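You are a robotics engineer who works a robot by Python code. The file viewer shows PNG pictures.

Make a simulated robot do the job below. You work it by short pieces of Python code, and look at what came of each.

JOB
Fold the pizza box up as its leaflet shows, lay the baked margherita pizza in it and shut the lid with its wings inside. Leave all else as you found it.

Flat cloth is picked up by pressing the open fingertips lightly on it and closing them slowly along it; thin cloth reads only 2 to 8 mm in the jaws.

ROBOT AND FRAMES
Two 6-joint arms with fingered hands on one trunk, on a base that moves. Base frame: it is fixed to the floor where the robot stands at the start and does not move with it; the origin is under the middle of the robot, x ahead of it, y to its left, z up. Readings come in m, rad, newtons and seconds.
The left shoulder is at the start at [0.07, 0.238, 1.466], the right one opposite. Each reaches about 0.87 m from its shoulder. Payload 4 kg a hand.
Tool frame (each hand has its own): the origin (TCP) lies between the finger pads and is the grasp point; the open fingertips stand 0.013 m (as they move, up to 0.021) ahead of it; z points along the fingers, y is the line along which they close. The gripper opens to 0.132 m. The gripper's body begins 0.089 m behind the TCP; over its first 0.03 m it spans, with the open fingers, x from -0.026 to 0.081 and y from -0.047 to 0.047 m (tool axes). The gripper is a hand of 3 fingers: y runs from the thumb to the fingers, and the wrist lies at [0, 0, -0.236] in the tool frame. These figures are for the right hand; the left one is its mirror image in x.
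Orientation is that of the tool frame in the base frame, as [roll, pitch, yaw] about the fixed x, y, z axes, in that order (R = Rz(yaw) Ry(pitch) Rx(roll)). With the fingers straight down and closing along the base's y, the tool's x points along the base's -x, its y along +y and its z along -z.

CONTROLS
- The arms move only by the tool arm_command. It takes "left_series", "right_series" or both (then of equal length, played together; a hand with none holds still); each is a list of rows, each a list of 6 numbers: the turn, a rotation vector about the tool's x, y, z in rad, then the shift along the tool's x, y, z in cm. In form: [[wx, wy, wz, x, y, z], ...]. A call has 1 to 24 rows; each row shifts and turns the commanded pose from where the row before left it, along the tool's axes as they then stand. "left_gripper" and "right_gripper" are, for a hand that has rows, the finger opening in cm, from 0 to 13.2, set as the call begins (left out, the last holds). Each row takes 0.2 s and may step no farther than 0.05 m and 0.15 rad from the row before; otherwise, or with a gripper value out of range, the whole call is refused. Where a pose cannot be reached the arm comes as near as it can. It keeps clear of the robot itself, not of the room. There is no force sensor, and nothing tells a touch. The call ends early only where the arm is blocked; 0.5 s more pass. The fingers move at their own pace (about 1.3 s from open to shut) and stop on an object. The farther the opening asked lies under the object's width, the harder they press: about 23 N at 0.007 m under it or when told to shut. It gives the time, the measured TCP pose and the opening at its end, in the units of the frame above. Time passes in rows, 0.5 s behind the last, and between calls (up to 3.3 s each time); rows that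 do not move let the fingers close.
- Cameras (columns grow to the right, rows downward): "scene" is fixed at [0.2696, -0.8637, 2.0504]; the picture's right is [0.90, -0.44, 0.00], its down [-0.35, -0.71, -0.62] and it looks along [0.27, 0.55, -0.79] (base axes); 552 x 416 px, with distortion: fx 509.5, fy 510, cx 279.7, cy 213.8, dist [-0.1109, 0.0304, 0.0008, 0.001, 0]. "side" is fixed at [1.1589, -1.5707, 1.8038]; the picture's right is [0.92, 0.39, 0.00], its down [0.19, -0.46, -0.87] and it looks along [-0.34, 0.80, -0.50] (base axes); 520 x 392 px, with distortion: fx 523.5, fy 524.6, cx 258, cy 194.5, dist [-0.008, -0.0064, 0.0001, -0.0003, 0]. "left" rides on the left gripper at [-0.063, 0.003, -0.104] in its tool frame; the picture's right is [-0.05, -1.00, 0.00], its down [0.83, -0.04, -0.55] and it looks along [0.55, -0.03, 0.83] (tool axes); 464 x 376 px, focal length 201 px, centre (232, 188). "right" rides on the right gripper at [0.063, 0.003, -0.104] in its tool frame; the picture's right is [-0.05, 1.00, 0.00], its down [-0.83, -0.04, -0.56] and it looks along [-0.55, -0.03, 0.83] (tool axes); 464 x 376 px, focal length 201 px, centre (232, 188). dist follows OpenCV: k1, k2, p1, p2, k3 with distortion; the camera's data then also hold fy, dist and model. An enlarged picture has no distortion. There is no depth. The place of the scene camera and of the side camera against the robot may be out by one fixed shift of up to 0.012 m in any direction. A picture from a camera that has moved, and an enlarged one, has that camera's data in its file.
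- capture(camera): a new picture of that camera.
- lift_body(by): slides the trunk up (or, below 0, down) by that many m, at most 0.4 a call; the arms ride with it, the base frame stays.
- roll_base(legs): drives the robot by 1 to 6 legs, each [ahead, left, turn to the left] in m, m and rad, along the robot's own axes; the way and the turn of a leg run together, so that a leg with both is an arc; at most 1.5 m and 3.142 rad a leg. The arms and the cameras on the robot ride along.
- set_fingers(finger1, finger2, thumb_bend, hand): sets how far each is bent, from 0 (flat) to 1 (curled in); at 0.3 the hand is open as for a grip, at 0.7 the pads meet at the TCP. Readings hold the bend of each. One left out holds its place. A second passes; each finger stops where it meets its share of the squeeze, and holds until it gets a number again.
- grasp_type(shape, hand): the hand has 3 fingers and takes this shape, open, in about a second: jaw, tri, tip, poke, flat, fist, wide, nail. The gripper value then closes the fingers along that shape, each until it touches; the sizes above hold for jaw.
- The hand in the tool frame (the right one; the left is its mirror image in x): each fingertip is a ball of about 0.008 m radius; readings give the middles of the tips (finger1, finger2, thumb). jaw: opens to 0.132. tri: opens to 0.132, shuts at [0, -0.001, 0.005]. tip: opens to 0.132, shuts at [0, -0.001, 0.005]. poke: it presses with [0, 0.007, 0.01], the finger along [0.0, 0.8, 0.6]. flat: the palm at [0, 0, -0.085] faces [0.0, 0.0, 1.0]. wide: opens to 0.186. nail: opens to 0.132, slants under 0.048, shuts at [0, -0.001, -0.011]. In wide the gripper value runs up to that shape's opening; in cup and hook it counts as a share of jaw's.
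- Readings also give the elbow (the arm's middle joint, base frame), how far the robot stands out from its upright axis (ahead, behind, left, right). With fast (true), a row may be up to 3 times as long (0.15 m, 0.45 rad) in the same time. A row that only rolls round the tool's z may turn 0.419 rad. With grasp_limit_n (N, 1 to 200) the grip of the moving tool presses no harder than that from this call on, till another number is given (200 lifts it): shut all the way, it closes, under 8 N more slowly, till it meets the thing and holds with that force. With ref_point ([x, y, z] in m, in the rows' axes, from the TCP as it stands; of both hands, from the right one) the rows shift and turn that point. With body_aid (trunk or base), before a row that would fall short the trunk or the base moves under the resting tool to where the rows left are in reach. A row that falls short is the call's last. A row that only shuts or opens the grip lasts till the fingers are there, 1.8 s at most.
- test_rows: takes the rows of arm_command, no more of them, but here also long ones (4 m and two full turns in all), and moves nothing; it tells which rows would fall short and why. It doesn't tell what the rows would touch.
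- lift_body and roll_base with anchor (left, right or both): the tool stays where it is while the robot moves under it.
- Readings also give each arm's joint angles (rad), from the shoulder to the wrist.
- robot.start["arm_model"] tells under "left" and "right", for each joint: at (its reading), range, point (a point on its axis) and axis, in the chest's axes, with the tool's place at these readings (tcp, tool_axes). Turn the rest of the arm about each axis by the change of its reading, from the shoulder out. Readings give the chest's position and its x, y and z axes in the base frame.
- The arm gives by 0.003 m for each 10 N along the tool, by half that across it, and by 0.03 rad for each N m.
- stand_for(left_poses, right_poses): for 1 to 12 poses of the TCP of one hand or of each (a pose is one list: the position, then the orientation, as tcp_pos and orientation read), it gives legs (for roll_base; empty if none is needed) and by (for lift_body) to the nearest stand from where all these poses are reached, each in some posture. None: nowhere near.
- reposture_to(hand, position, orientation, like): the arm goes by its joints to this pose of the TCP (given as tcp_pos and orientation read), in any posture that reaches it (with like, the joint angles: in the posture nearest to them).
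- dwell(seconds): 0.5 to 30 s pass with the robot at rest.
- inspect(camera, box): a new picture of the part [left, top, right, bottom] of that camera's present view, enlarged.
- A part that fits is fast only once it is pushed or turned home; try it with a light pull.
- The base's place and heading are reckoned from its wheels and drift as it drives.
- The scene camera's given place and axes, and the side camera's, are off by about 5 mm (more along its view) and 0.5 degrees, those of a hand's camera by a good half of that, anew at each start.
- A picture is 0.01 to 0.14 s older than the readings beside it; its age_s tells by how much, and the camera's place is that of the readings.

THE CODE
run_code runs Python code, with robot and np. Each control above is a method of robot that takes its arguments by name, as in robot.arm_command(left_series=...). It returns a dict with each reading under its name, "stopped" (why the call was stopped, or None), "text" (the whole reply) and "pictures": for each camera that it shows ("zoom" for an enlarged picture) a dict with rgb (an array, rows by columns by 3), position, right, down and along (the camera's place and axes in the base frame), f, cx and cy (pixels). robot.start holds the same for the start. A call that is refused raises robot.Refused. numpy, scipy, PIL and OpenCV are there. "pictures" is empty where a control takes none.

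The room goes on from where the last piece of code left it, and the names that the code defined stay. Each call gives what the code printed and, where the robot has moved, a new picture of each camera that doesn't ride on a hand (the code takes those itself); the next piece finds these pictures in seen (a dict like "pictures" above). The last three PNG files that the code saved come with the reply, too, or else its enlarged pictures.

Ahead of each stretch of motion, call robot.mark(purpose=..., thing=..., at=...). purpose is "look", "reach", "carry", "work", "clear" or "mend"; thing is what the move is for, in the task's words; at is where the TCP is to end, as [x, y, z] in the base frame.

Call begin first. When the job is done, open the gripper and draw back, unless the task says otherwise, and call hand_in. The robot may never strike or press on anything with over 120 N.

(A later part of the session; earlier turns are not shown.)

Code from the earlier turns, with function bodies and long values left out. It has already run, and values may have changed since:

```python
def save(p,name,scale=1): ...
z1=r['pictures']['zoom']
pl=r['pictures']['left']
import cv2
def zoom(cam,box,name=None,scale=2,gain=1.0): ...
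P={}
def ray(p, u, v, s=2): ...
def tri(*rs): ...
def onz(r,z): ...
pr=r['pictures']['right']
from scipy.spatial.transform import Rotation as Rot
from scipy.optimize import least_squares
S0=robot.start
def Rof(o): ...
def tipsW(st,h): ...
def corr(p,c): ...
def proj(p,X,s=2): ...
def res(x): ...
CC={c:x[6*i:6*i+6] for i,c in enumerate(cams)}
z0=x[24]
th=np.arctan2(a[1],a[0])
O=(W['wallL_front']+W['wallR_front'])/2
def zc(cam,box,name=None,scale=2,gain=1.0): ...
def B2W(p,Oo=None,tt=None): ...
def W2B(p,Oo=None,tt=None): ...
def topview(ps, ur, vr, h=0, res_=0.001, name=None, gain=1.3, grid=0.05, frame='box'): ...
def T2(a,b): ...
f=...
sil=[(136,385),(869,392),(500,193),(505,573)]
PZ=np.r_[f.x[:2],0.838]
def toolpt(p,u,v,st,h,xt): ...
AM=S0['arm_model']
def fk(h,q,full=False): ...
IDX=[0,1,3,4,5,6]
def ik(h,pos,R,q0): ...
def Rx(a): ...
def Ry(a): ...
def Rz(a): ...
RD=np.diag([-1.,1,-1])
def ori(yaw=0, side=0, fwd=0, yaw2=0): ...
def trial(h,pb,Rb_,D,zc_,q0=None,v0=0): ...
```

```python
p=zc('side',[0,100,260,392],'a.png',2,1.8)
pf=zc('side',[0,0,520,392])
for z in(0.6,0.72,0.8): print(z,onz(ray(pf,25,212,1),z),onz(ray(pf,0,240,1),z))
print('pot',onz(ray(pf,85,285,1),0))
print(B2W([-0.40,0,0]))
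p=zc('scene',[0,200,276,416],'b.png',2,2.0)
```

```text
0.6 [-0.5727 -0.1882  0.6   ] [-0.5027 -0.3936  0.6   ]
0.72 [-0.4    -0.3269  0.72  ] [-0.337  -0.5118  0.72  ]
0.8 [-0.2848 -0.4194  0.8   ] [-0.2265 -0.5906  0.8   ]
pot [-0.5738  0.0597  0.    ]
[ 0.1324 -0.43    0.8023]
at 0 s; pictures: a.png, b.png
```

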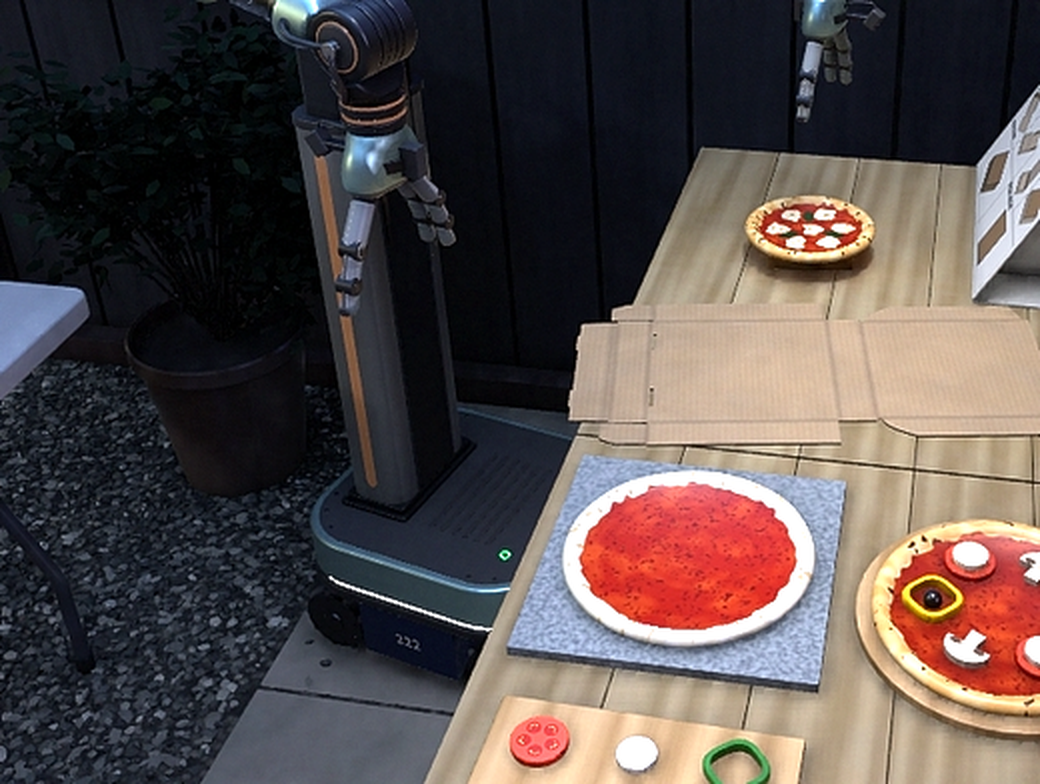

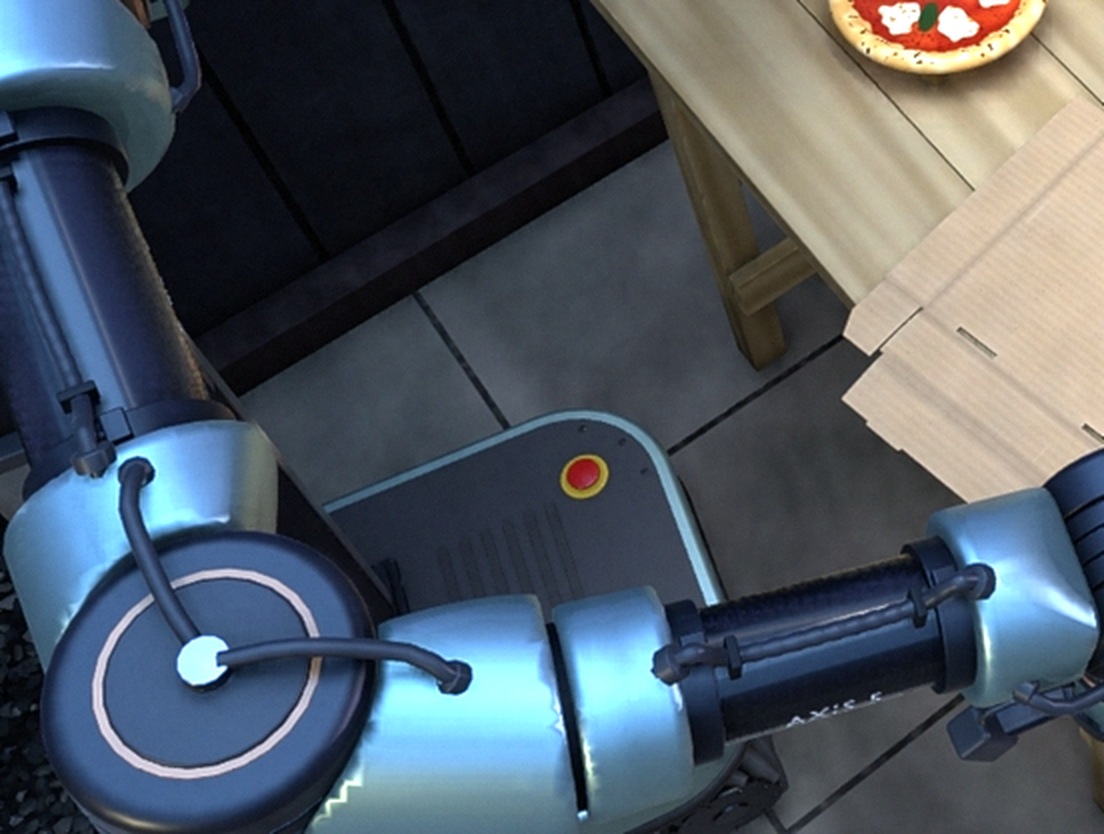

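```python
P['pz_l']=corr(zoom('left',[200,0,375,175],'a.png',2,1.0),CC['left'])
def rim_pts(p,cguess,n=72,thr=None):
    img=p['rgb'].astype(np.float32); out=[]
    c=proj(p,cguess,1)
    sat=cv2.GaussianBlur((img[...,0]-img[...,2])+0.3*img.mean(-1),(0,0),0.8)
    for a in np.linspace(0,2*np.pi,n,endpoint=False):
        e=proj(p,cguess+0.0935*np.array([np.cos(a),np.sin(a),0]),1); d=e-c; L=np.linalg.norm(d); d/=L
        ts=np.arange(L*0.93,L*1.12,0.25); q=c+ts[:,None]*d
        v=cv2.remap(sat,q[:,0].astype(np.float32)[None],q[:,1].astype(np.float32)[None],cv2.INTER_LINEAR)[0]
        g=np.gradient(v); i=np.argmin(g); out.append(q[i])
    return np.array(out)
rays=[]
for k in('pz_l','pz_s','d3'):
    rp=rim_pts(P[k],PZ); rays+=[(k,)+ray(P[k],u,v,1) for u,v in rp]
A=np.linspace(0,2*np.pi,1440)
def fr(x):
    ring=np.c_[x[0]+x[3]*np.cos(A),x[1]+x[3]*np.sin(A),np.full_like(A,x[2])]
    return np.array([np.min(np.linalg.norm(np.cross(ring-o,d),axis=1))-x[4] for k,o,d in rays])
s=least_squares(fr,[0.579,0.095,0.838,0.085,0.008],loss='soft_l1',f_scale=0.0004,diff_step=1e-3); print(s.x,s.x[3]+s.x[4],np.median(np.abs(s.fun)))
PZfit=s.x
```

```text
[0.5784 0.0946 0.8382 0.0855 0.0069] 0.0924453136215004 0.0002566297664177183
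at 0 s; pictures: a.png
```

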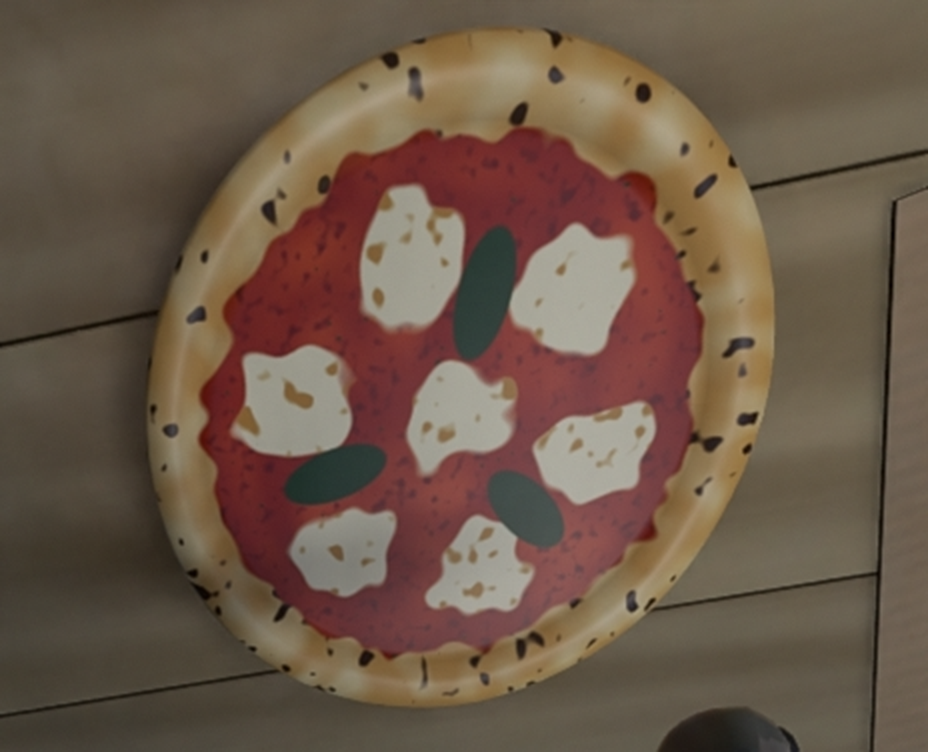

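```python
ST={}
def upd(r):
    for k,v in r.items():
        if k not in('pictures','text'): ST[k]=v
    return r
upd(S0)
def leg_to(xy,hd):
    x,y,a=ST['robot x, y, heading']; d=Rot.from_euler('z',-a).as_matrix()[:2,:2]@(np.array(xy)-[x,y]); t=hd-a
    if abs(t)>1e-4:
        V=np.array([[np.sin(t)/t,-(1-np.cos(t))/t],[(1-np.cos(t))/t,np.sin(t)/t]]); d=np.linalg.solve(V,d)
    return [float(d[0]),float(d[1]),float(t)]
leg=leg_to(B2W([-0.39,0,0])[:2],th); print(leg)
robot.mark(purpose='reach',thing='pizza box',at=B2W([0.174,0.164,0.215]).tolist())
r=upd(robot.roll_base(legs=[leg])); print(r['text'])
```

```text
[0.05178655830099977, -0.44768662046661456, 0.4147420752851058]
clock: 3.2
left_tcp_pos: [0.5937, -0.0496, 1.0184]
left_orientation: [3.139, -0.002, -2.738]
left_finger_gap: 0.1322
left_shape: jaw
left_bend: [0.3, 0.3, 0.3]
left_fingertips: [[-0.0121, 0.0739, 0.0045], [0.0119, 0.0741, 0.0049], [-0.0006, -0.0758, 0.0043]]
left_joint angles: [0.508, -0.171, 0.0, 1.312, -0.154, -1.824, 1.616]
left_elbow: [0.2969, -0.1504, 1.2033]
right_tcp_pos: [0.748, -0.8325, 1.1176]
right_orientation: [3.137, -0.003, -2.738]
right_finger_gap: 0.1317
right_shape: jaw
right_bend: [0.3, 0.3, 0.3]
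right_fingertips: [[0.0121, 0.0742, 0.005], [-0.0109, 0.0738, 0.0048], [-0.0001, -0.0749, 0.0044]]
right_joint angles: [-0.182, 1.442, 0.0, 1.473, 1.463, -1.379, -1.67]
right_elbow: [0.4407, -0.898, 1.4195]
trunk travel left (down, up): [-0.912, 0.028]
robot x, y, heading: [0.1386, -0.4212, 0.4]
stands out: [0.652, 0.251, 0.297, 0.704]
chest position: [0.1433, -0.423, 1.4661]
chest axes: [[0.9197, 0.3927, -0.0024], [-0.3927, 0.9197, 0.0027], [0.0032, -0.0016, 1.0]]
at 3 s; pictures: scene, side
```

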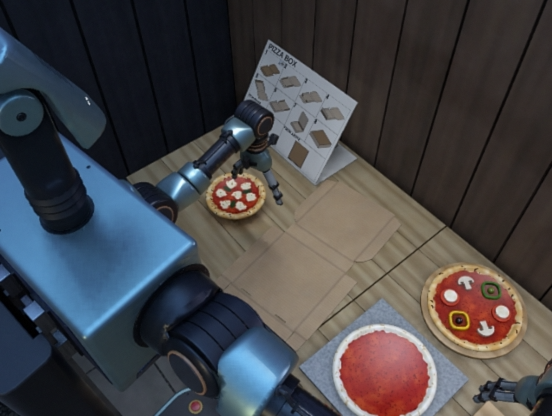

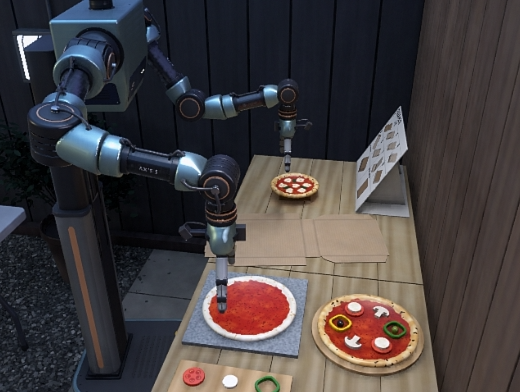

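```python
P['hl_s2']=zc('scene',[222,150,302,215],'a.png',2,2.0)
P['hr_d2']=zc('side',[175,240,265,320],'b.png',2,1.5)
P['l3']=zoom('left',[232,0,464,260],'c.png',2,1.2)
```

```text
at 3 s; pictures: a.png, b.png, c.png
```

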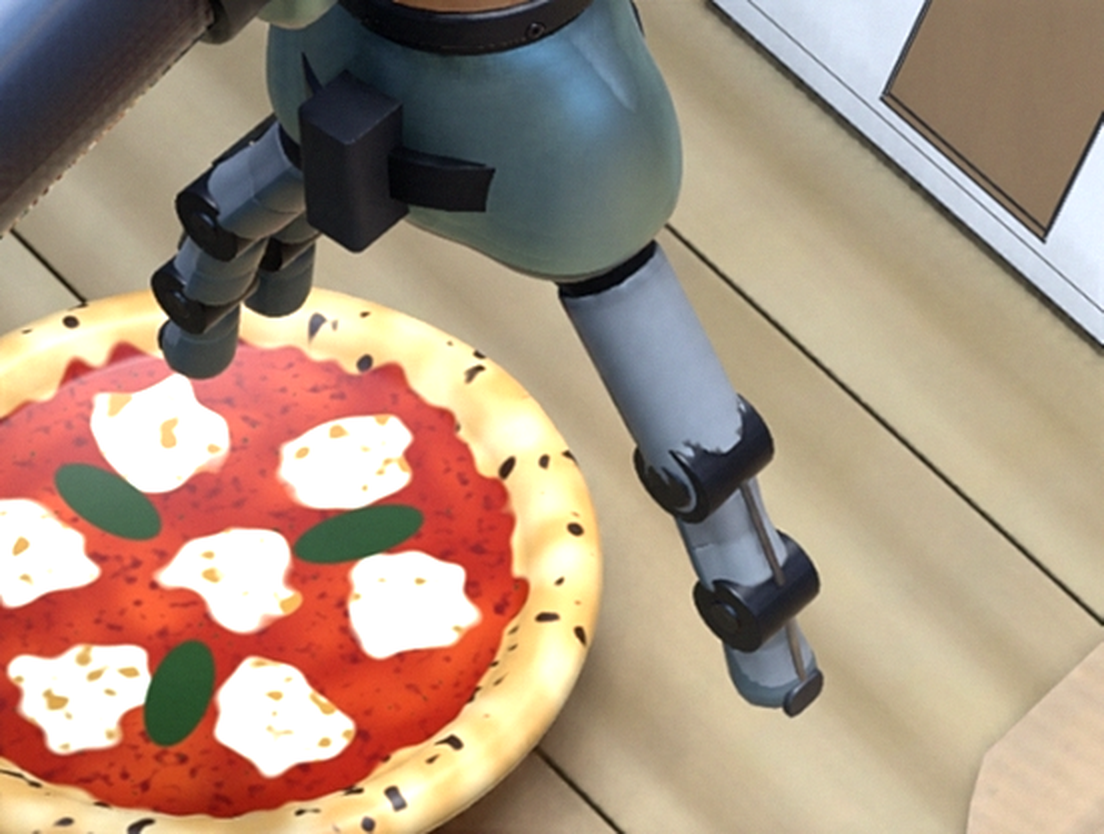

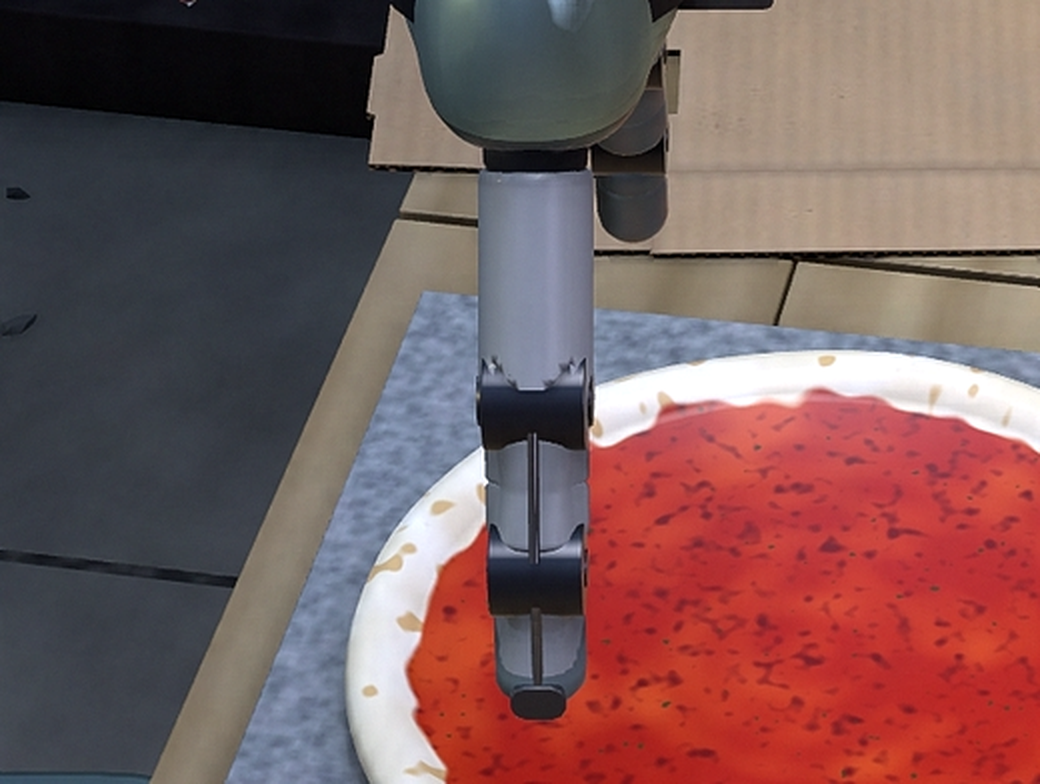

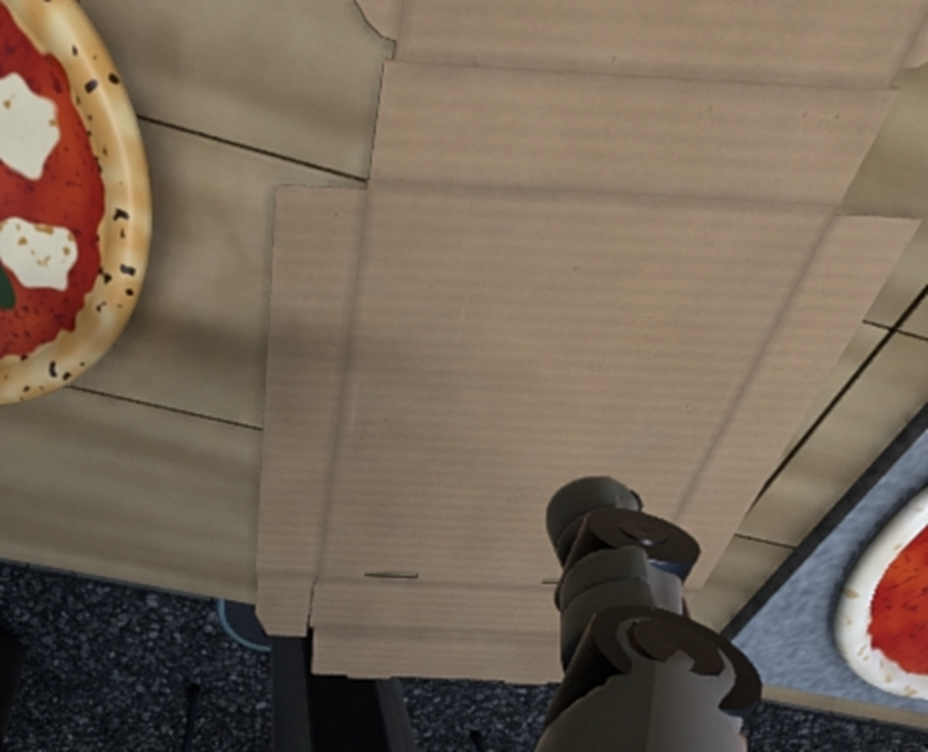

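```python
def camM(p): return np.stack([p['right'],p['down'],p['along']],1)
HC={}
for h,p in(('left',pl),('right',pr)):
    M=camM(p); HC[h]=np.r_[M.T@CC[h][:3],M.T@CC[h][3:]]
DR=np.zeros(4)  # dx,dy,dz,dth about the point O
def drift(d=None):
    d=DR if d is None else d
    R=Rot.from_euler('z',d[3]).as_matrix(); return R,O+d[:3]-R@O
def handcam(p,h,d=None,hc=None):
    hc=HC[h] if hc is None else hc
    M=camM(p); q=corr(p,np.r_[M@hc[:3],M@hc[3:]]); R,t=drift(d)
    q['position']=R@q['position']+t
    for k in['right','down','along']: q[k]=R@q[k]
    return q
def zc(cam,box,name=None,scale=2,gain=1.0):
    p=zoom(cam,box,name,scale,gain)
    if cam in('scene','side'): return corr(p,CC[cam])
    q=handcam(p,cam); q['raw']=p; return q
BP={'wallL_back':(0.2267,0.1542),'wallR_back':(0.2267,-0.1542),'backL':(0.274,0.1115),'backR':(0.274,-0.1115),'flapL':(-0.0935,0.1056),'flapR':(-0.0935,-0.1056),
    'earL_in':(-0.0553,0.1152),'earL_out':(-0.0553,0.1429),'wallL_front':(0,0.1542),'cornerFL':(0,0.114)}
o3=[('wallL_back',276,186),('wallR_back',922,220),('backL',384,61),('backR',894,89),('flapL',312,674),('earL_in',306,637),('earL_out',268,635),('wallL_front',257,571)]
tl=tipsW(ST,'left'); tr=tipsW(ST,'right')
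kn=[(tl[1],('hl_s2',200,340)),(tl[0],('hl_s2',277,281)),(tl[2],('hl_s2',771,668)),(tr[2],('hr_d2',541,663)),(tr[1],('hr_d2',632,207))]
def f(d):
    q=handcam(P['l3'],'left',d); R,t=drift(d); r=[]
    for n,u,v in o3: r+=list((proj(q,B2W(BP[n]+(0,)))-[u,v])/1.5)
    for X,(k,u,v) in kn: r+=list((proj(P[k],R@X+t)-[u,v])/5)
    return np.r_[r,d[2]/0.001]
s=least_squares(f,np.zeros(4)); print(s.x,np.round(s.fun,1))
DR=s.x
def poseB(h):
    R,t=drift(); Rw=R@Rof(ST[h+'_orientation']); pw=R@np.array(ST[h+'_tcp_pos'])+t
    return W2B(pw),Rot.from_euler('z',-th).as_matrix()@Rw
def tipsB(h):
    p,R=poseB(h); return p+np.array(ST[h+'_fingertips'])@R.T
def chestB():
    R,t=drift(); return W2B(R@np.array(ST['chest position'])+t),Rot.from_euler('z',-th).as_matrix()@R@np.array(ST['chest axes']).T
print(poseB('left'),poseB('right'),chestB())
```

```text
[ 0.002  -0.0002 -0.0001  0.0048] [ 0.7 -0.1 -1.9  0.2  0.4 -0.2  2.1  1.   0.8 -1.2 -0.5 -1.2 -0.  -0.8 -0.7  1.6 -0.   0.9  0.4 -0.2  1.5  0.  -0.5  0.3 -0.8 -0.4 -0.1]
(array([0.1765, 0.1621, 0.2159]), array([[-1.    ,  0.0064, -0.002 ],
       [ 0.0064,  1.    ,  0.0026],
       [ 0.002 ,  0.0026, -1.    ]])) (array([ 0.0059, -0.6175,  0.3151]), array([[-1.    ,  0.0064, -0.003 ],
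       [ 0.0064,  1.    ,  0.0046],
       [ 0.003 ,  0.0046, -1.    ]])) (array([-0.3854, -0.0009,  0.6636]), array([[ 1.    ,  0.0064,  0.0023],
       [-0.0064,  1.    , -0.0027],
       [-0.0024,  0.0027,  1.    ]]))
at 3 s; pictures: none, as the robot has not moved
```

```python
from scipy.spatial.transform import Slerp
from scipy.interpolate import PchipInterpolator
CMD={}   # commanded poses in the robot's reported frame
def sync(h): CMD[h]=(np.array(ST[h+'_tcp_pos']),Rof(ST[h+'_orientation']))
sync('left'); sync('right')
def toRep(p,Rm):
    R,t=drift(); return R.T@(B2W(p)-t), R.T@Rot.from_euler('z',th).as_matrix()@Rm
def fromRep(p,Rm):
    R,t=drift(); return W2B(R@p+t), Rot.from_euler('z',-th).as_matrix()@R@Rm
def cmdB(h): return fromRep(*CMD[h])
def lin(a,b,n=None,step=0.04,rot=0.13,ease=False):
    (p0,R0),(p1,R1)=a,b; p0=np.array(p0,float); p1=np.array(p1,float)
    rv=Rot.from_matrix(R1@R0.T).as_rotvec()
    if n is None: n=max(1,int(np.ceil(max(np.linalg.norm(p1-p0)/step,np.linalg.norm(rv)/rot)*(1.15 if ease else 1))))
    s=np.arange(1,n+1)/n
    if ease: s=0.7*s+0.3*(3*s**2-2*s**3)
    return [(p0+(p1-p0)*t,Rot.from_rotvec(rv*t).as_matrix()@R0) for t in s]
def spline(ws,n=None,step=0.042,rot=0.135,ease=0.3):
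    # smooth path through poses ws (first = start)
    ps=np.array([w[0] for w in ws],float); Rs=Rot.from_matrix(np.array([w[1] for w in ws]))
    d=np.maximum(np.linalg.norm(np.diff(ps,axis=0),axis=1)/step,(Rs[1:]*Rs[:-1].inv()).magnitude()/rot)+1e-6
    T_=np.r_[0,np.cumsum(d)]; fp=PchipInterpolator(T_,ps); fr_=Slerp(T_,Rs)
    auto=n is None
    if auto: n=max(1,int(np.ceil(T_[-1])))
    while True:
        s=np.arange(0,n+1)/n; s=np.clip(((1-ease)*s+ease*(3*s**2-2*s**3))*T_[-1],0,T_[-1])
        pp=fp(s); RR=fr_(s)
        if not auto or (np.max(np.linalg.norm(np.diff(pp,axis=0),axis=1))<0.0495 and np.max((RR[1:]*RR[:-1].inv()).magnitude())<0.148): break
        n+=1
    return [(pp[i],RR[i].as_matrix()) for i in range(1,n+1)]
def rows(h,path):
    p,R=CMD[h]; out=[]
    for pb,Rb_ in path:
        p1,R1=toRep(pb,Rb_); out.append([float(v) for v in np.r_[Rot.from_matrix(R.T@R1).as_rotvec(),100*R.T@(p1-p)]]); p,R=p1,R1
    return out,(p,R)
def check(h,path,dz=0,du=0,dv=0,verbose=True,q=None):
    cp,cR=chestB(); cp=cp+[du,dv,dz]; q=ST[h+'_joint angles'] if q is None else q; worst=0; mm=9; qs=[]
    for pb,Rb_ in path:
        q,e,mg=ik(h,cR.T@(np.array(pb)-cp),cR.T@Rb_,q); worst=max(worst,e); mm=min(mm,mg); qs.append(q)
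    if verbose: print(h,len(path),'err %.4f margin %.2f'%(worst,mm),'q',np.round(q,2))
    return qs
def go(L=None,R=None,gl=None,gr=None,quiet=False,**kw):
    n=max(len(L or []),len(R or [])); paths={}
    for h,pa in(('left',L),('right',R)):
        if pa: paths[h]=list(pa)+[pa[-1]]*(n-len(pa))
    nch=int(np.ceil(n/24)); sz=int(np.ceil(n/nch))
    for i in range(0,n,sz):
        a=dict(kw); new={}
        for h in paths:
            a[h+'_series'],new[h]=rows(h,paths[h][i:i+sz])
        if gl is not None and i==0: a['left_gripper']=gl
        if gr is not None and i==0: a['right_gripper']=gr
        r=upd(robot.arm_command(**a)); CMD.update(new)
        if r['stopped']: print('STOPPED',r['stopped'],r['text']); break
    if not quiet: rep()
    return r
def rep():
    for h in('left','right'):
        p,R=poseB(h); pc,Rc=cmdB(h)
        print(h,'tcp',p,'err mm',np.round((p-pc)*1000,1),'rot',np.round(Rot.from_matrix(R@Rc.T).as_rotvec(),3),'gap',ST[h+'_finger_gap'],'q',ST[h+'_joint angles'])
        print('   tips',np.round(tipsB(h),4).tolist(),'tool',ST[h+'_fingertips'])
    print('chest',chestB()[0],'t',ST['clock'])
def mark(purpose,thing,pb): robot.mark(purpose=purpose,thing=thing,at=[float(v) for v in toRep(np.array(pb,float),np.eye(3))[0]])
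for dz in(0,-0.04,-0.08):
    print(dz)
    check('left',spline([cmdB('left'),((0.11,0.0,0.012),ori(-90,24))]),dz)
    check('right',spline([cmdB('right'),((0.10,-0.14,0.0),ori(0,-15)),((0.10,-0.07,0.04),ori(0,-25))]),dz)
```

```text
0
left 13 err 0.0000 margin 0.16 q [ 0.49 -0.24  0.    0.57  0.25 -1.03 -0.01]
right 18 err 0.0000 margin 0.27 q [ 0.31 -0.13  0.    0.97  0.32 -1.28 -1.63]
-0.04
left 13 err 0.0000 margin 0.12 q [ 0.37 -0.26  0.    0.89  0.19 -1.23  0.04]
right 18 err 0.0000 margin 0.25 q [ 0.27 -0.15  0.    1.17  0.3  -1.43 -1.58]
-0.08
left 13 err 0.0000 margin 0.01 q [ 0.32 -0.29  0.    1.09  0.15 -1.38  0.07]
right 18 err 0.0000 margin 0.24 q [ 0.24 -0.16  0.    1.32  0.28 -1.56 -1.54]
at 3 s; pictures: none, as the robot has not moved
```

```python
mark('reach','pizza box side wall',(0.10,-0.14,0.035))
upd(robot.grasp_type(shape='nail',hand='right')); r=upd(robot.grasp_type(shape='nail',hand='left'))
print(ST['left_fingertips'],ST['right_fingertips'],ST['right_finger_gap'],ST['right_bend'])
pR=spline([cmdB('right'),((0.06,-0.33,0.17),ori(0,-8)),((0.10,-0.14,0.035),ori(0,-12))])
pL=spline([cmdB('left'),((0.11,0.0,0.04),ori(-90,24))],n=len(pR))
go(L=pL,R=pR,gl=8.5,gr=4.0)
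P['a']=zc('right',[0,0,464,376],'a.png',2,1.2)
P['b']=zc('side',[195,170,300,275],'b.png',2,1.4)
P['c']=zc('left',[0,0,464,376],'c.png',2,1.2)
```

```text
[[-0.0121, 0.0739, 0.0045], [0.0119, 0.0741, 0.0049], [-0.0006, -0.0758, 0.0043]] [[0.0121, 0.0742, 0.005], [-0.0109, 0.0738, 0.0048], [-0.0001, -0.0749, 0.0044]] 0.1317 [0.3, 0.3, 0.3]
left tcp [0.1652 0.1393 0.1894] err mm [ 55.2 139.3 149.4] rot [0.279 0.279 1.306] gap 0.0861 q [0.424, -0.202, 0.0, 1.351, -0.131, -1.731, 1.393]
   tips [[0.1891, 0.1848, 0.1817], [0.1652, 0.1902, 0.1805], [0.1532, 0.0894, 0.1865]] tool [[-0.0121, 0.0502, 0.0062], [0.0125, 0.0498, 0.006], [0.0, -0.0511, 0.0052]]
right tcp [ 0.0203 -0.5201  0.2749] err mm [ -79.7 -380.1  239.9] rot [-0.169  0.002 -0.004] gap 0.0484 q [-0.049, 1.14, 0.0, 1.663, 1.176, -1.557, -1.489]
   tips [[0.0079, -0.4925, 0.2863], [0.0324, -0.4925, 0.2867], [0.0196, -0.5517, 0.2838]] tool [[0.0126, 0.028, -0.0102], [-0.0119, 0.0281, -0.0107], [0.0006, -0.0312, -0.0101]]
chest [-0.3861  0.0014  0.6637] t 6.8
at 7 s; pictures: scene, side, a.png, b.png, c.png
```

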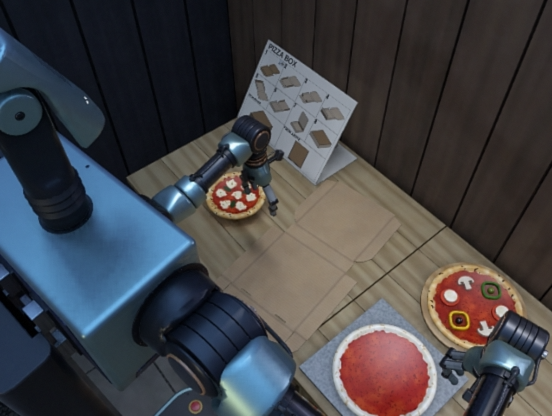

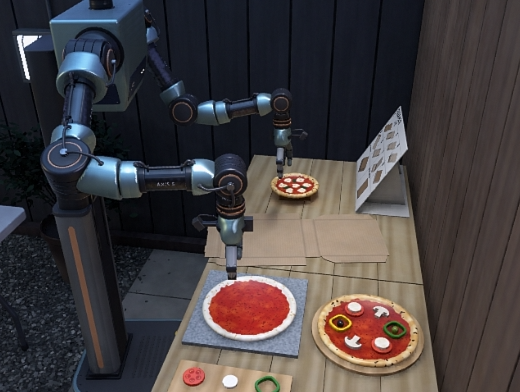

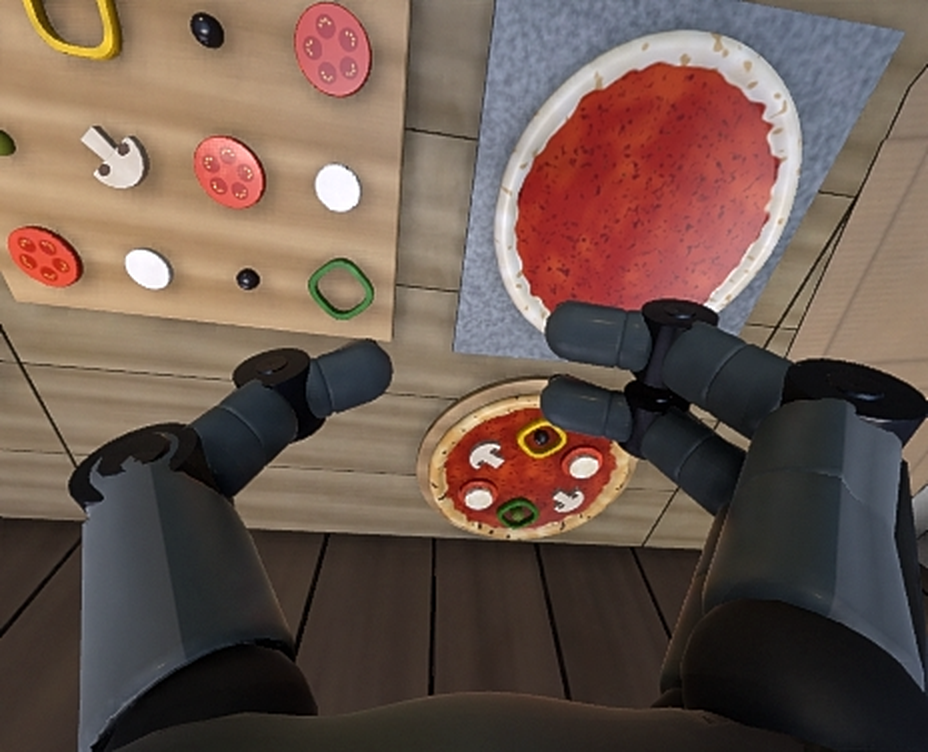

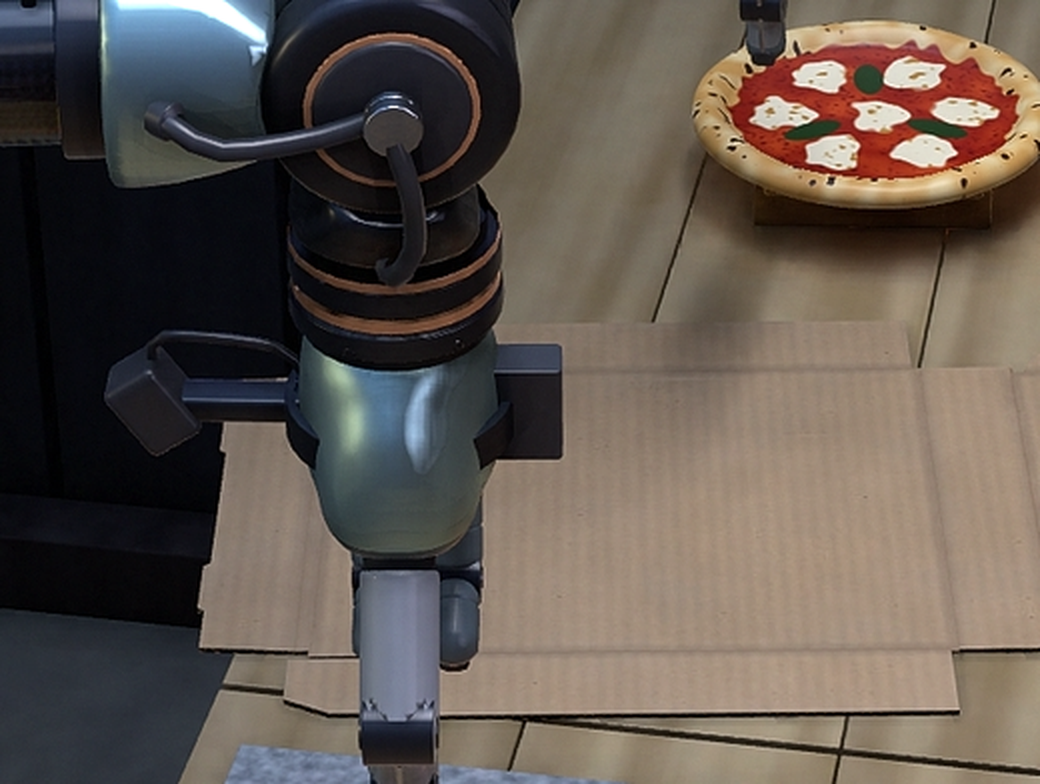

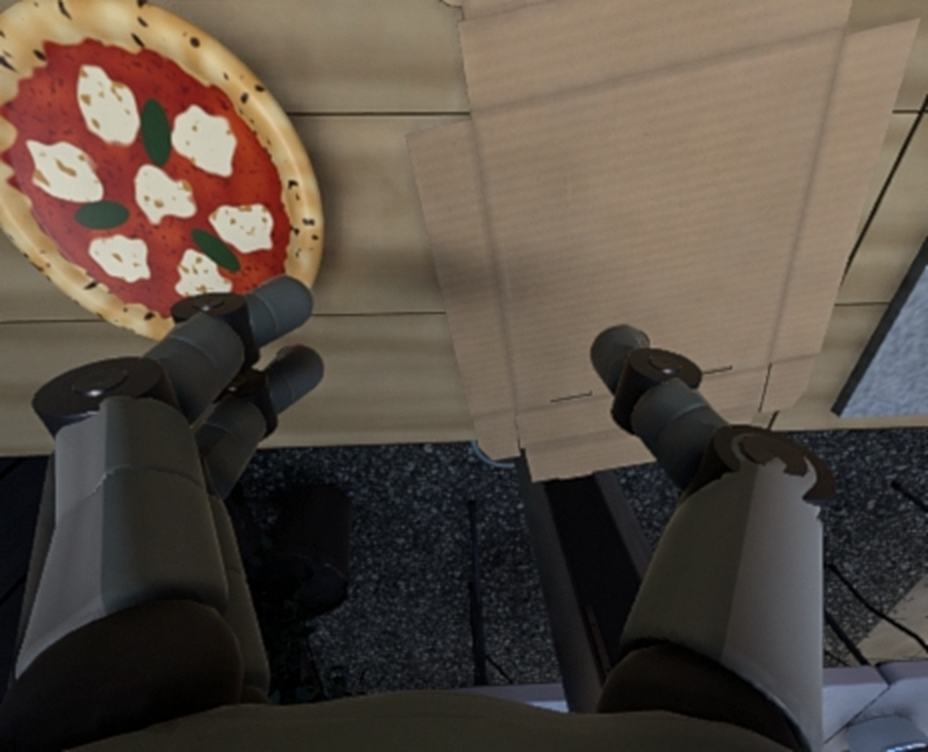

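```python
for h,pa in(('left',pL),('right',pR)):
    p,R=poseB(h)
    for i in range(5): print(h,i,np.round((p-pa[i][0])*1000,1),np.round(Rot.from_matrix(R@pa[i][1].T).as_rotvec(),3))
print(len(pR), ST['stopped'])
sync('left'); sync('right')
pR=spline([cmdB('right'),((0.06,-0.33,0.17),ori(0,-8)),((0.10,-0.14,0.035),ori(0,-12))])
pL=spline([cmdB('left'),((0.11,0.0,0.04),ori(-90,24))],n=len(pR))
t=robot.test_rows(left_series=rows('left',pL)[0],right_series=rows('right',pR)[0]); print(t['text'])
for q in check('right',pR): print(np.round(q,2))
```

```text
left 0 [ -7.7 -14.  -16.9] [-0.036 -0.033 -0.149]
left 1 [-3.6 -3.9 -6. ] [-0.015 -0.012 -0.054]
left 2 [1.  7.3 6.1] [0.008 0.01  0.052]
left 3 [ 5.9 19.3 19.1] [0.032 0.035 0.166]
left 4 [11.1 31.9 32.9] [0.058 0.06  0.286]
right 0 [  9.4  69.1 -28.6] [ 0.023 -0.001  0.001]
right 1 [  3.6  37.2 -14.7] [ 0.009 -0.001  0.001]
right 2 [-2.8  2.3  1.3] [-0.007 -0.    -0.   ]
right 3 [ -9.6 -34.8  19.3] [-0.024  0.    -0.001]
right 4 [-16.9 -73.4  39.1] [-0.043  0.001 -0.002]
14 None
left hand would fall short: row 1, 2, 3, 4, 5, 6, 7, 8, 9 (row 1: the arm would meet the robot's body; short by 0.012 m and 0.07 rad; no clear posture reaches the last pose from here; it does with the base 0.0 m ahead and -0.1 to the left; it does with the tool turned by [-0.209, -0.454, 0.157] rad about the base axes; with body_aid the robot looks for a place from which the rows are in reach)
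left fingertips at the last pose, as now bent (base frame): [[0.648, -0.218, 0.841], [0.64, -0.198, 0.831], [0.551, -0.247, 0.837]]
right fingertips at the last pose, as now bent (base frame): [[0.623, -0.338, 0.857], [0.645, -0.328, 0.857], [0.657, -0.384, 0.841]]
right 11 err 0.0000 margin 0.25 q [ 0.29 -0.1   0.    1.04  0.12 -1.34 -1.58]
[ 0.01  1.    0.    1.67  1.06 -1.64 -1.48]
[ 0.05  0.87  0.    1.69  0.95 -1.69 -1.47]
[ 0.08  0.73  0.    1.7   0.83 -1.73 -1.47]
[ 0.1   0.58  0.    1.68  0.7  -1.76 -1.49]
[ 0.12  0.44  0.    1.65  0.58 -1.76 -1.52]
[ 0.14  0.3   0.    1.6   0.45 -1.73 -1.55]
[ 0.15  0.18  0.    1.52  0.35 -1.68 -1.57]
[ 0.18  0.08  0.    1.42  0.26 -1.6  -1.58]
[ 0.21  0.01  0.    1.31  0.19 -1.52 -1.59]
[ 0.25 -0.05  0.    1.18  0.15 -1.43 -1.59]
[ 0.29 -0.1   0.    1.04  0.12 -1.34 -1.58]
at 7 s; pictures: scene, side
```

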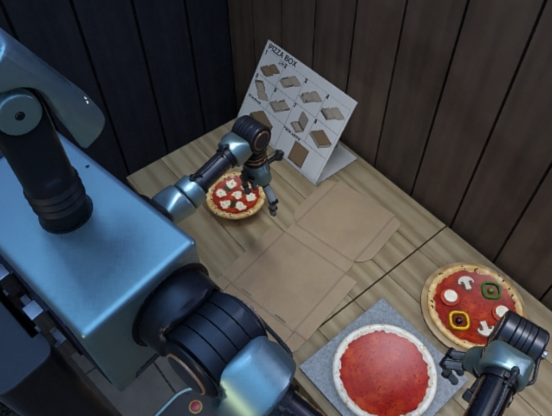

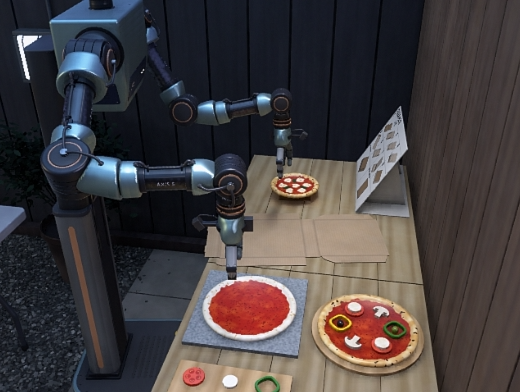

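```python
def poseq(h,q):
    cp,cR=chestB(); p,R=fk(h,q); return cp+cR@p,cR@R
def test(L=None,R=None,show=True):
    a={}
    n=max(len(L or []),len(R or []))
    for h,pa in(('left',L),('right',R)):
        if pa:
            pa=list(pa)+[pa[-1]]*(n-len(pa))
            if n>24: pa=[pa[int(round(i))] for i in np.linspace(0,n-1,24)]
            a[h+'_series']=rows(h,pa)[0]
    t=robot.test_rows(**a)
    if show: print('\n'.join(l for l in t['text'].split('\n') if 'fingertips at' not in l))
    return t
q2s=np.arange(-0.10,-0.41,-0.02)
for q1,q4 in[(-0.2,1.6),(0.1,1.4),(0.3,1.0),(0.5,0.6),(0.7,0.8),(0.9,0.8),(1.2,0.6)]:
    path=[poseq('left',[q1,0.0,0,q4,0,-1.3,1.0])]+[poseq('left',[q1,q2,0,q4,0,-1.3,1.0]) for q2 in q2s]
    t=test(L=path,show=False); print(q1,q4,t['text'].split('\n')[0][:150])
print(q2s, t.keys())
```

```text
-0.2 1.6 left hand would fall short: row 1, 2, 3, 4, 5, 6, 7, 8, 9, 10, 11, 12, 13, 14, 15, 16, 17 (row 1: the arm would meet the robot's body; short by 0.261 
0.1 1.4 left hand would fall short: row 7, 8, 9, 10, 11, 12, 13, 14, 15, 16, 17 (row 7: the arm would meet the robot's body; short by 0.012 m and 0.017 rad; n
0.3 1.0 left hand would fall short: row 6, 7, 8, 9, 10, 11, 12, 13, 14, 15, 16, 17 (row 6: the arm would meet the robot's body; short by 0.005 m and 0.0 rad; 
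0.5 0.6 left hand would fall short: row 9, 10, 11, 12, 13, 14, 15, 16, 17 (row 9: the arm would meet the robot's body; short by 0.014 m and 0.017 rad; no clea
0.7 0.8 left hand would fall short: row 12, 13, 14, 15, 16, 17 (row 12: the arm would meet the robot's body; short by 0.016 m and 0.017 rad; the last pose is 
0.9 0.8 left hand would fall short: row 14, 15, 16, 17 (row 14: the arm would meet the robot's body; short by 0.004 m and 0.0 rad; the last pose is in reach w
1.2 0.6 left hand would fall short: row 17 (row 17: the arm would meet the robot's body; short by 0.01 m and 0.017 rad; the last pose is in reach with the tru
[-0.1  -0.12 -0.14 -0.16 -0.18 -0.2  -0.22 -0.24 -0.26 -0.28 -0.3  -0.32 -0.34 -0.36 -0.38 -0.4 ] dict_keys(['stopped', 'text', 'left hand would fall short', 'left fingertips at the last pose, as now bent (base frame)', 'pictures'])
at 7 s; pictures: scene, side
```

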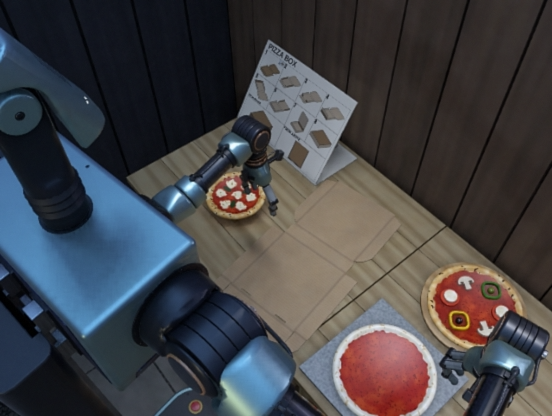

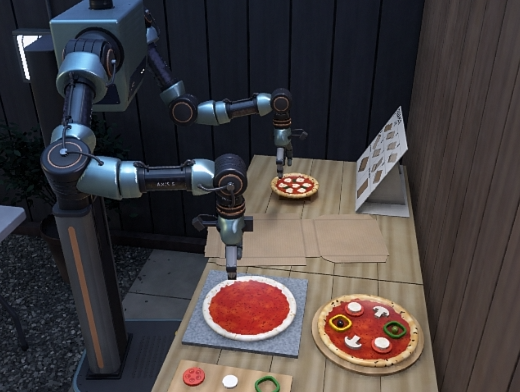

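```python
def q2lim(q1): return np.interp(q1,[0.35,0.5,0.7,0.9,1.2],[-0.17,-0.21,-0.27,-0.32,-0.38])
def check(h,path,dz=0,du=0,dv=0,verbose=True,q=None):
    cp,cR=chestB(); cp=cp+[du,dv,dz]; q=ST[h+'_joint angles'] if q is None else q; worst=0; mm=9; qs=[]; m2=9; e4=9
    for pb,Rb_ in path:
        q,e,mg=ik(h,cR.T@(np.array(pb)-cp),cR.T@Rb_,q); worst=max(worst,e); mm=min(mm,mg); qs.append(q); m2=min(m2,q[1]-q2lim(q[0])); e4=min(e4,q[3])
    if verbose: print(h,len(path),'err %.4f margin %.2f chest %.3f elbow %.2f'%(worst,mm,m2,e4),'q',np.round(q,2))
    return qs
def toolpt2(p,u,v,h,xt):
    o,d=ray(p,u,v); pb,R=poseB(h); o=R.T@(W2B(o)-pb); d=R.T@Rot.from_euler('z',-th).as_matrix()@d
    return o+d*(xt-o[0])/d[0]
for n,u,v,xt in[('k1',133,458,0.0125),('k2',272,367,0.011),('tip',362,370,0),('f k1',858,388,0.023),('f k2',680,313,0.022),('f tip',578,332,0.012)]: print(n,toolpt2(P['a'],u,v,'right',xt))
for n,u,v,xt in[('k1',766,456,-0.0125),('k2',665,367,-0.011),('tip',620,353,0),('f k1',101,386,-0.023),('f k2',208,307,-0.022),('f tip',283,305,-0.012)]: print('L',n,toolpt2(P['c'],u,v,'left',xt))
P['n4']=zc('right',[110,150,210,225],'a.png',2,2.0)
print(ST['right_bend'],ST['left_bend'])
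def go(L=None,R=None,gl=None,gr=None,quiet=False,**kw):
    global LAST
    n=max(len(L or []),len(R or [])); paths={}
    for h,pa in(('left',L),('right',R)):
        if pa: paths[h]=list(pa)+[pa[-1]]*(n-len(pa))
    nch=int(np.ceil(n/24)); sz=int(np.ceil(n/nch))
    for i in range(0,n,sz):
        a=dict(kw); new={}
        for h in paths:
            a[h+'_series'],new[h]=rows(h,paths[h][i:i+sz])
        t=robot.test_rows(**{k:v for k,v in a.items() if k.endswith('_series')})
        if any('short' in k and t[k] and 'none' not in str(t[k])[:6].lower() and 'no row' not in str(t[k])[:8].lower() for k in t):
            print('NOT RUN',t['text']); return None
        if gl is not None and i==0: a['left_gripper']=gl
        if gr is not None and i==0: a['right_gripper']=gr
        r=upd(robot.arm_command(**a)); CMD.update(new); LAST=r
        extra=[k for k in r if k not in S0]
        if extra: print({k:r[k] for k in extra})
        if r['stopped']: print('STOPPED',r['stopped']); break
    if not quiet: rep()
    return r
pL=spline([cmdB('left'),((0.11,0.0,0.04),ori(-90,37))])
check('left',pL); t=test(L=pL); print({k:v for k,v in t.items() if k!='text'})
```

```text
k1 [ 0.0125 -0.0599 -0.0525]
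k2 [ 0.011  -0.0479 -0.0203]
tip [-0.     -0.0306 -0.0059]
f k1 [ 0.023   0.0618 -0.0535]
f k2 [ 0.022   0.0483 -0.0224]
f tip [ 0.012   0.0297 -0.0106]
L k1 [-0.0125 -0.0581 -0.0501]
L k2 [-0.011  -0.0533 -0.0175]
L tip [ 0.     -0.0529  0.0081]
L f k1 [-0.023   0.0564 -0.0512]
L f k2 [-0.022   0.0571 -0.0184]
L f tip [-0.012   0.0512  0.0062]
[0.62, 0.62, 0.42] [0.44, 0.44, 0.44]
left 12 err 0.0000 margin 0.19 chest -0.040 elbow 0.69 q [ 0.43 -0.17  0.    0.69  0.55 -1.14 -0.16]
left hand would fall short: row 1, 2, 3, 4, 5, 6, 7, 8, 9 (row 1: the arm would meet the robot's body; short by 0.01 m and 0.07 rad; another posture of the arm reaches the last pose; with body_aid the robot looks for a place from which the rows are in reach)
{'stopped': None, 'left hand would fall short': "row 1, 2, 3, 4, 5, 6, 7, 8, 9 (row 1: the arm would meet the robot's body; short by 0.01 m and 0.07 rad; another posture of the arm reaches the last pose; with body_aid the robot looks for a place from which the rows are in reach)", 'left fingertips at the last pose, as now bent (base frame)': [[0.648, -0.218, 0.844], [0.64, -0.2, 0.83], [0.551, -0.248, 0.838]], 'pictures': {}}
at 7 s; pictures: scene, side, a.png
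```

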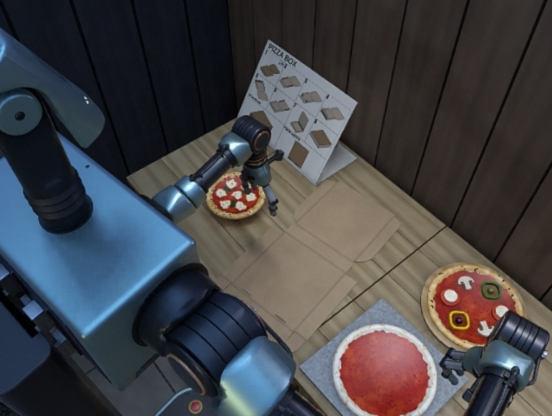

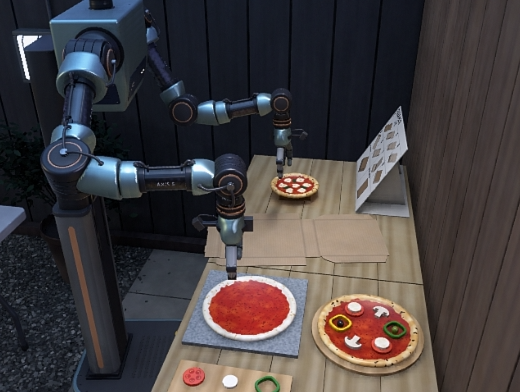

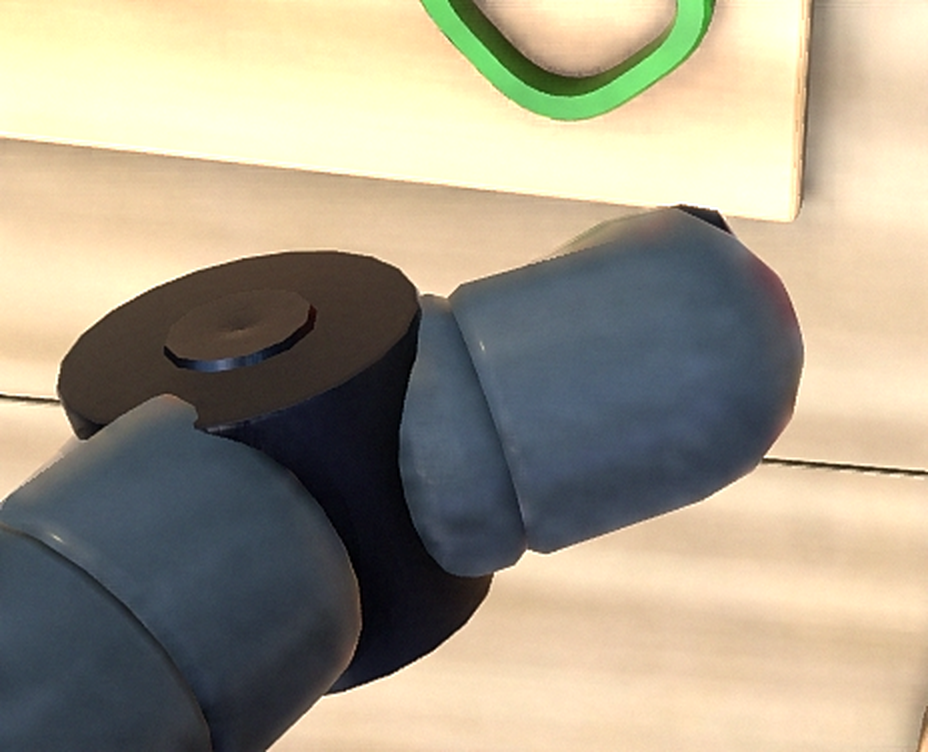

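```python
def tip(h,i): return np.array(ST[h+'_fingertips'][i])
def at(pt,R,off): return (np.array(pt,float)-R@np.array(off),R)
Rs=ori(0,-10)
pR=spline([cmdB('right'),((0.06,-0.32,0.16),ori(0,-8)),at((0.11,-0.172,0.028),Rs,tip('right',2))])
pL=spline([cmdB('left'),((0.14,0.075,0.13),ori(-50,25)),((0.11,0.0,0.035),ori(-90,36))],n=len(pR)+1)
check('left',pL); check('right',pR); t=test(L=pL,R=pR); print({k:v for k,v in t.items() if k!='text'})
```

```text
left 13 err 0.0000 margin 0.21 chest -0.008 elbow 0.66 q [ 0.44 -0.17  0.    0.66  0.53 -1.12 -0.16]
right 12 err 0.0000 margin 0.25 chest 0.065 elbow 0.92 q [ 0.35 -0.11  0.    0.92  0.08 -1.27 -1.56]
every row is in reach
{'stopped': None, 'every row is in reach': '', 'left fingertips at the last pose, as now bent (base frame)': [[0.648, -0.218, 0.839], [0.64, -0.2, 0.825], [0.551, -0.248, 0.833]], 'right fingertips at the last pose, as now bent (base frame)': [[0.633, -0.333, 0.844], [0.655, -0.323, 0.844], [0.666, -0.38, 0.83]], 'pictures': {}}
at 7 s; pictures: scene, side
```

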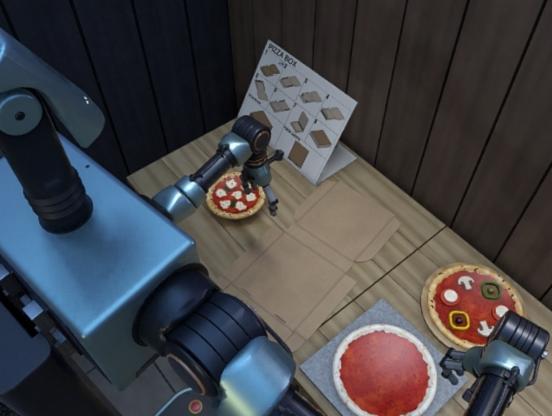

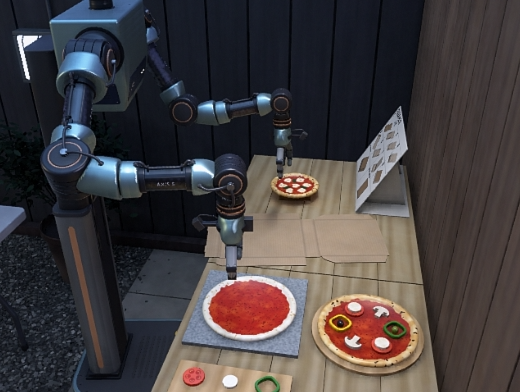

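```python
RH_L=ori(-90,36,3.5)
pL=spline([cmdB('left'),((0.14,0.075,0.13),ori(-50,25)),((0.11,0.0,0.033),RH_L)],n=13)
mark('reach','pizza box side wall',pR[-1][0])
go(L=pL,R=pR)
P['a']=zc('right',[0,0,464,376],'a.png',2,1.2)
P['b']=zc('side',[205,190,300,275],'b.png',2,1.4)
P['c']=zc('left',[0,0,464,376],'c.png',2,1.2)
```

```text
{"left joints allow a turn about the tool's z of": [2.793, -3.142], "right joints allow a turn about the tool's z of": [4.538, -1.396]}
left tcp [ 0.1113 -0.0001  0.03  ] err mm [ 1.3 -0.1 -3. ] rot [ 0.005  0.    -0.005] gap 0.0862 q [0.379, -0.178, 0.0, 0.75, 0.517, -1.094, -0.192]
   tips [[0.1613, -0.0138, 0.0351], [0.1618, 0.0063, 0.0209], [0.0606, -0.0028, 0.0227]] tool [[-0.0121, 0.0502, 0.0062], [0.0125, 0.0498, 0.006], [0.0001, -0.0511, 0.0052]]
right tcp [ 0.1128 -0.1395  0.0264] err mm [2.2 0.1 3. ] rot [ 0.003 -0.    -0.002] gap 0.0394 q [0.337, -0.108, 0.0, 0.962, 0.077, -1.292, -1.56]
   tips [[0.1003, -0.1137, 0.0414], [0.1248, -0.1137, 0.0419], [0.1126, -0.1696, 0.0332]] tool [[0.0126, 0.028, -0.0102], [-0.0119, 0.0281, -0.0107], [0.0002, -0.0285, -0.012]]
chest [-0.3845  0.0045  0.6624] t 10.8
at 11 s; pictures: scene, side, a.png, b.png, c.png
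```

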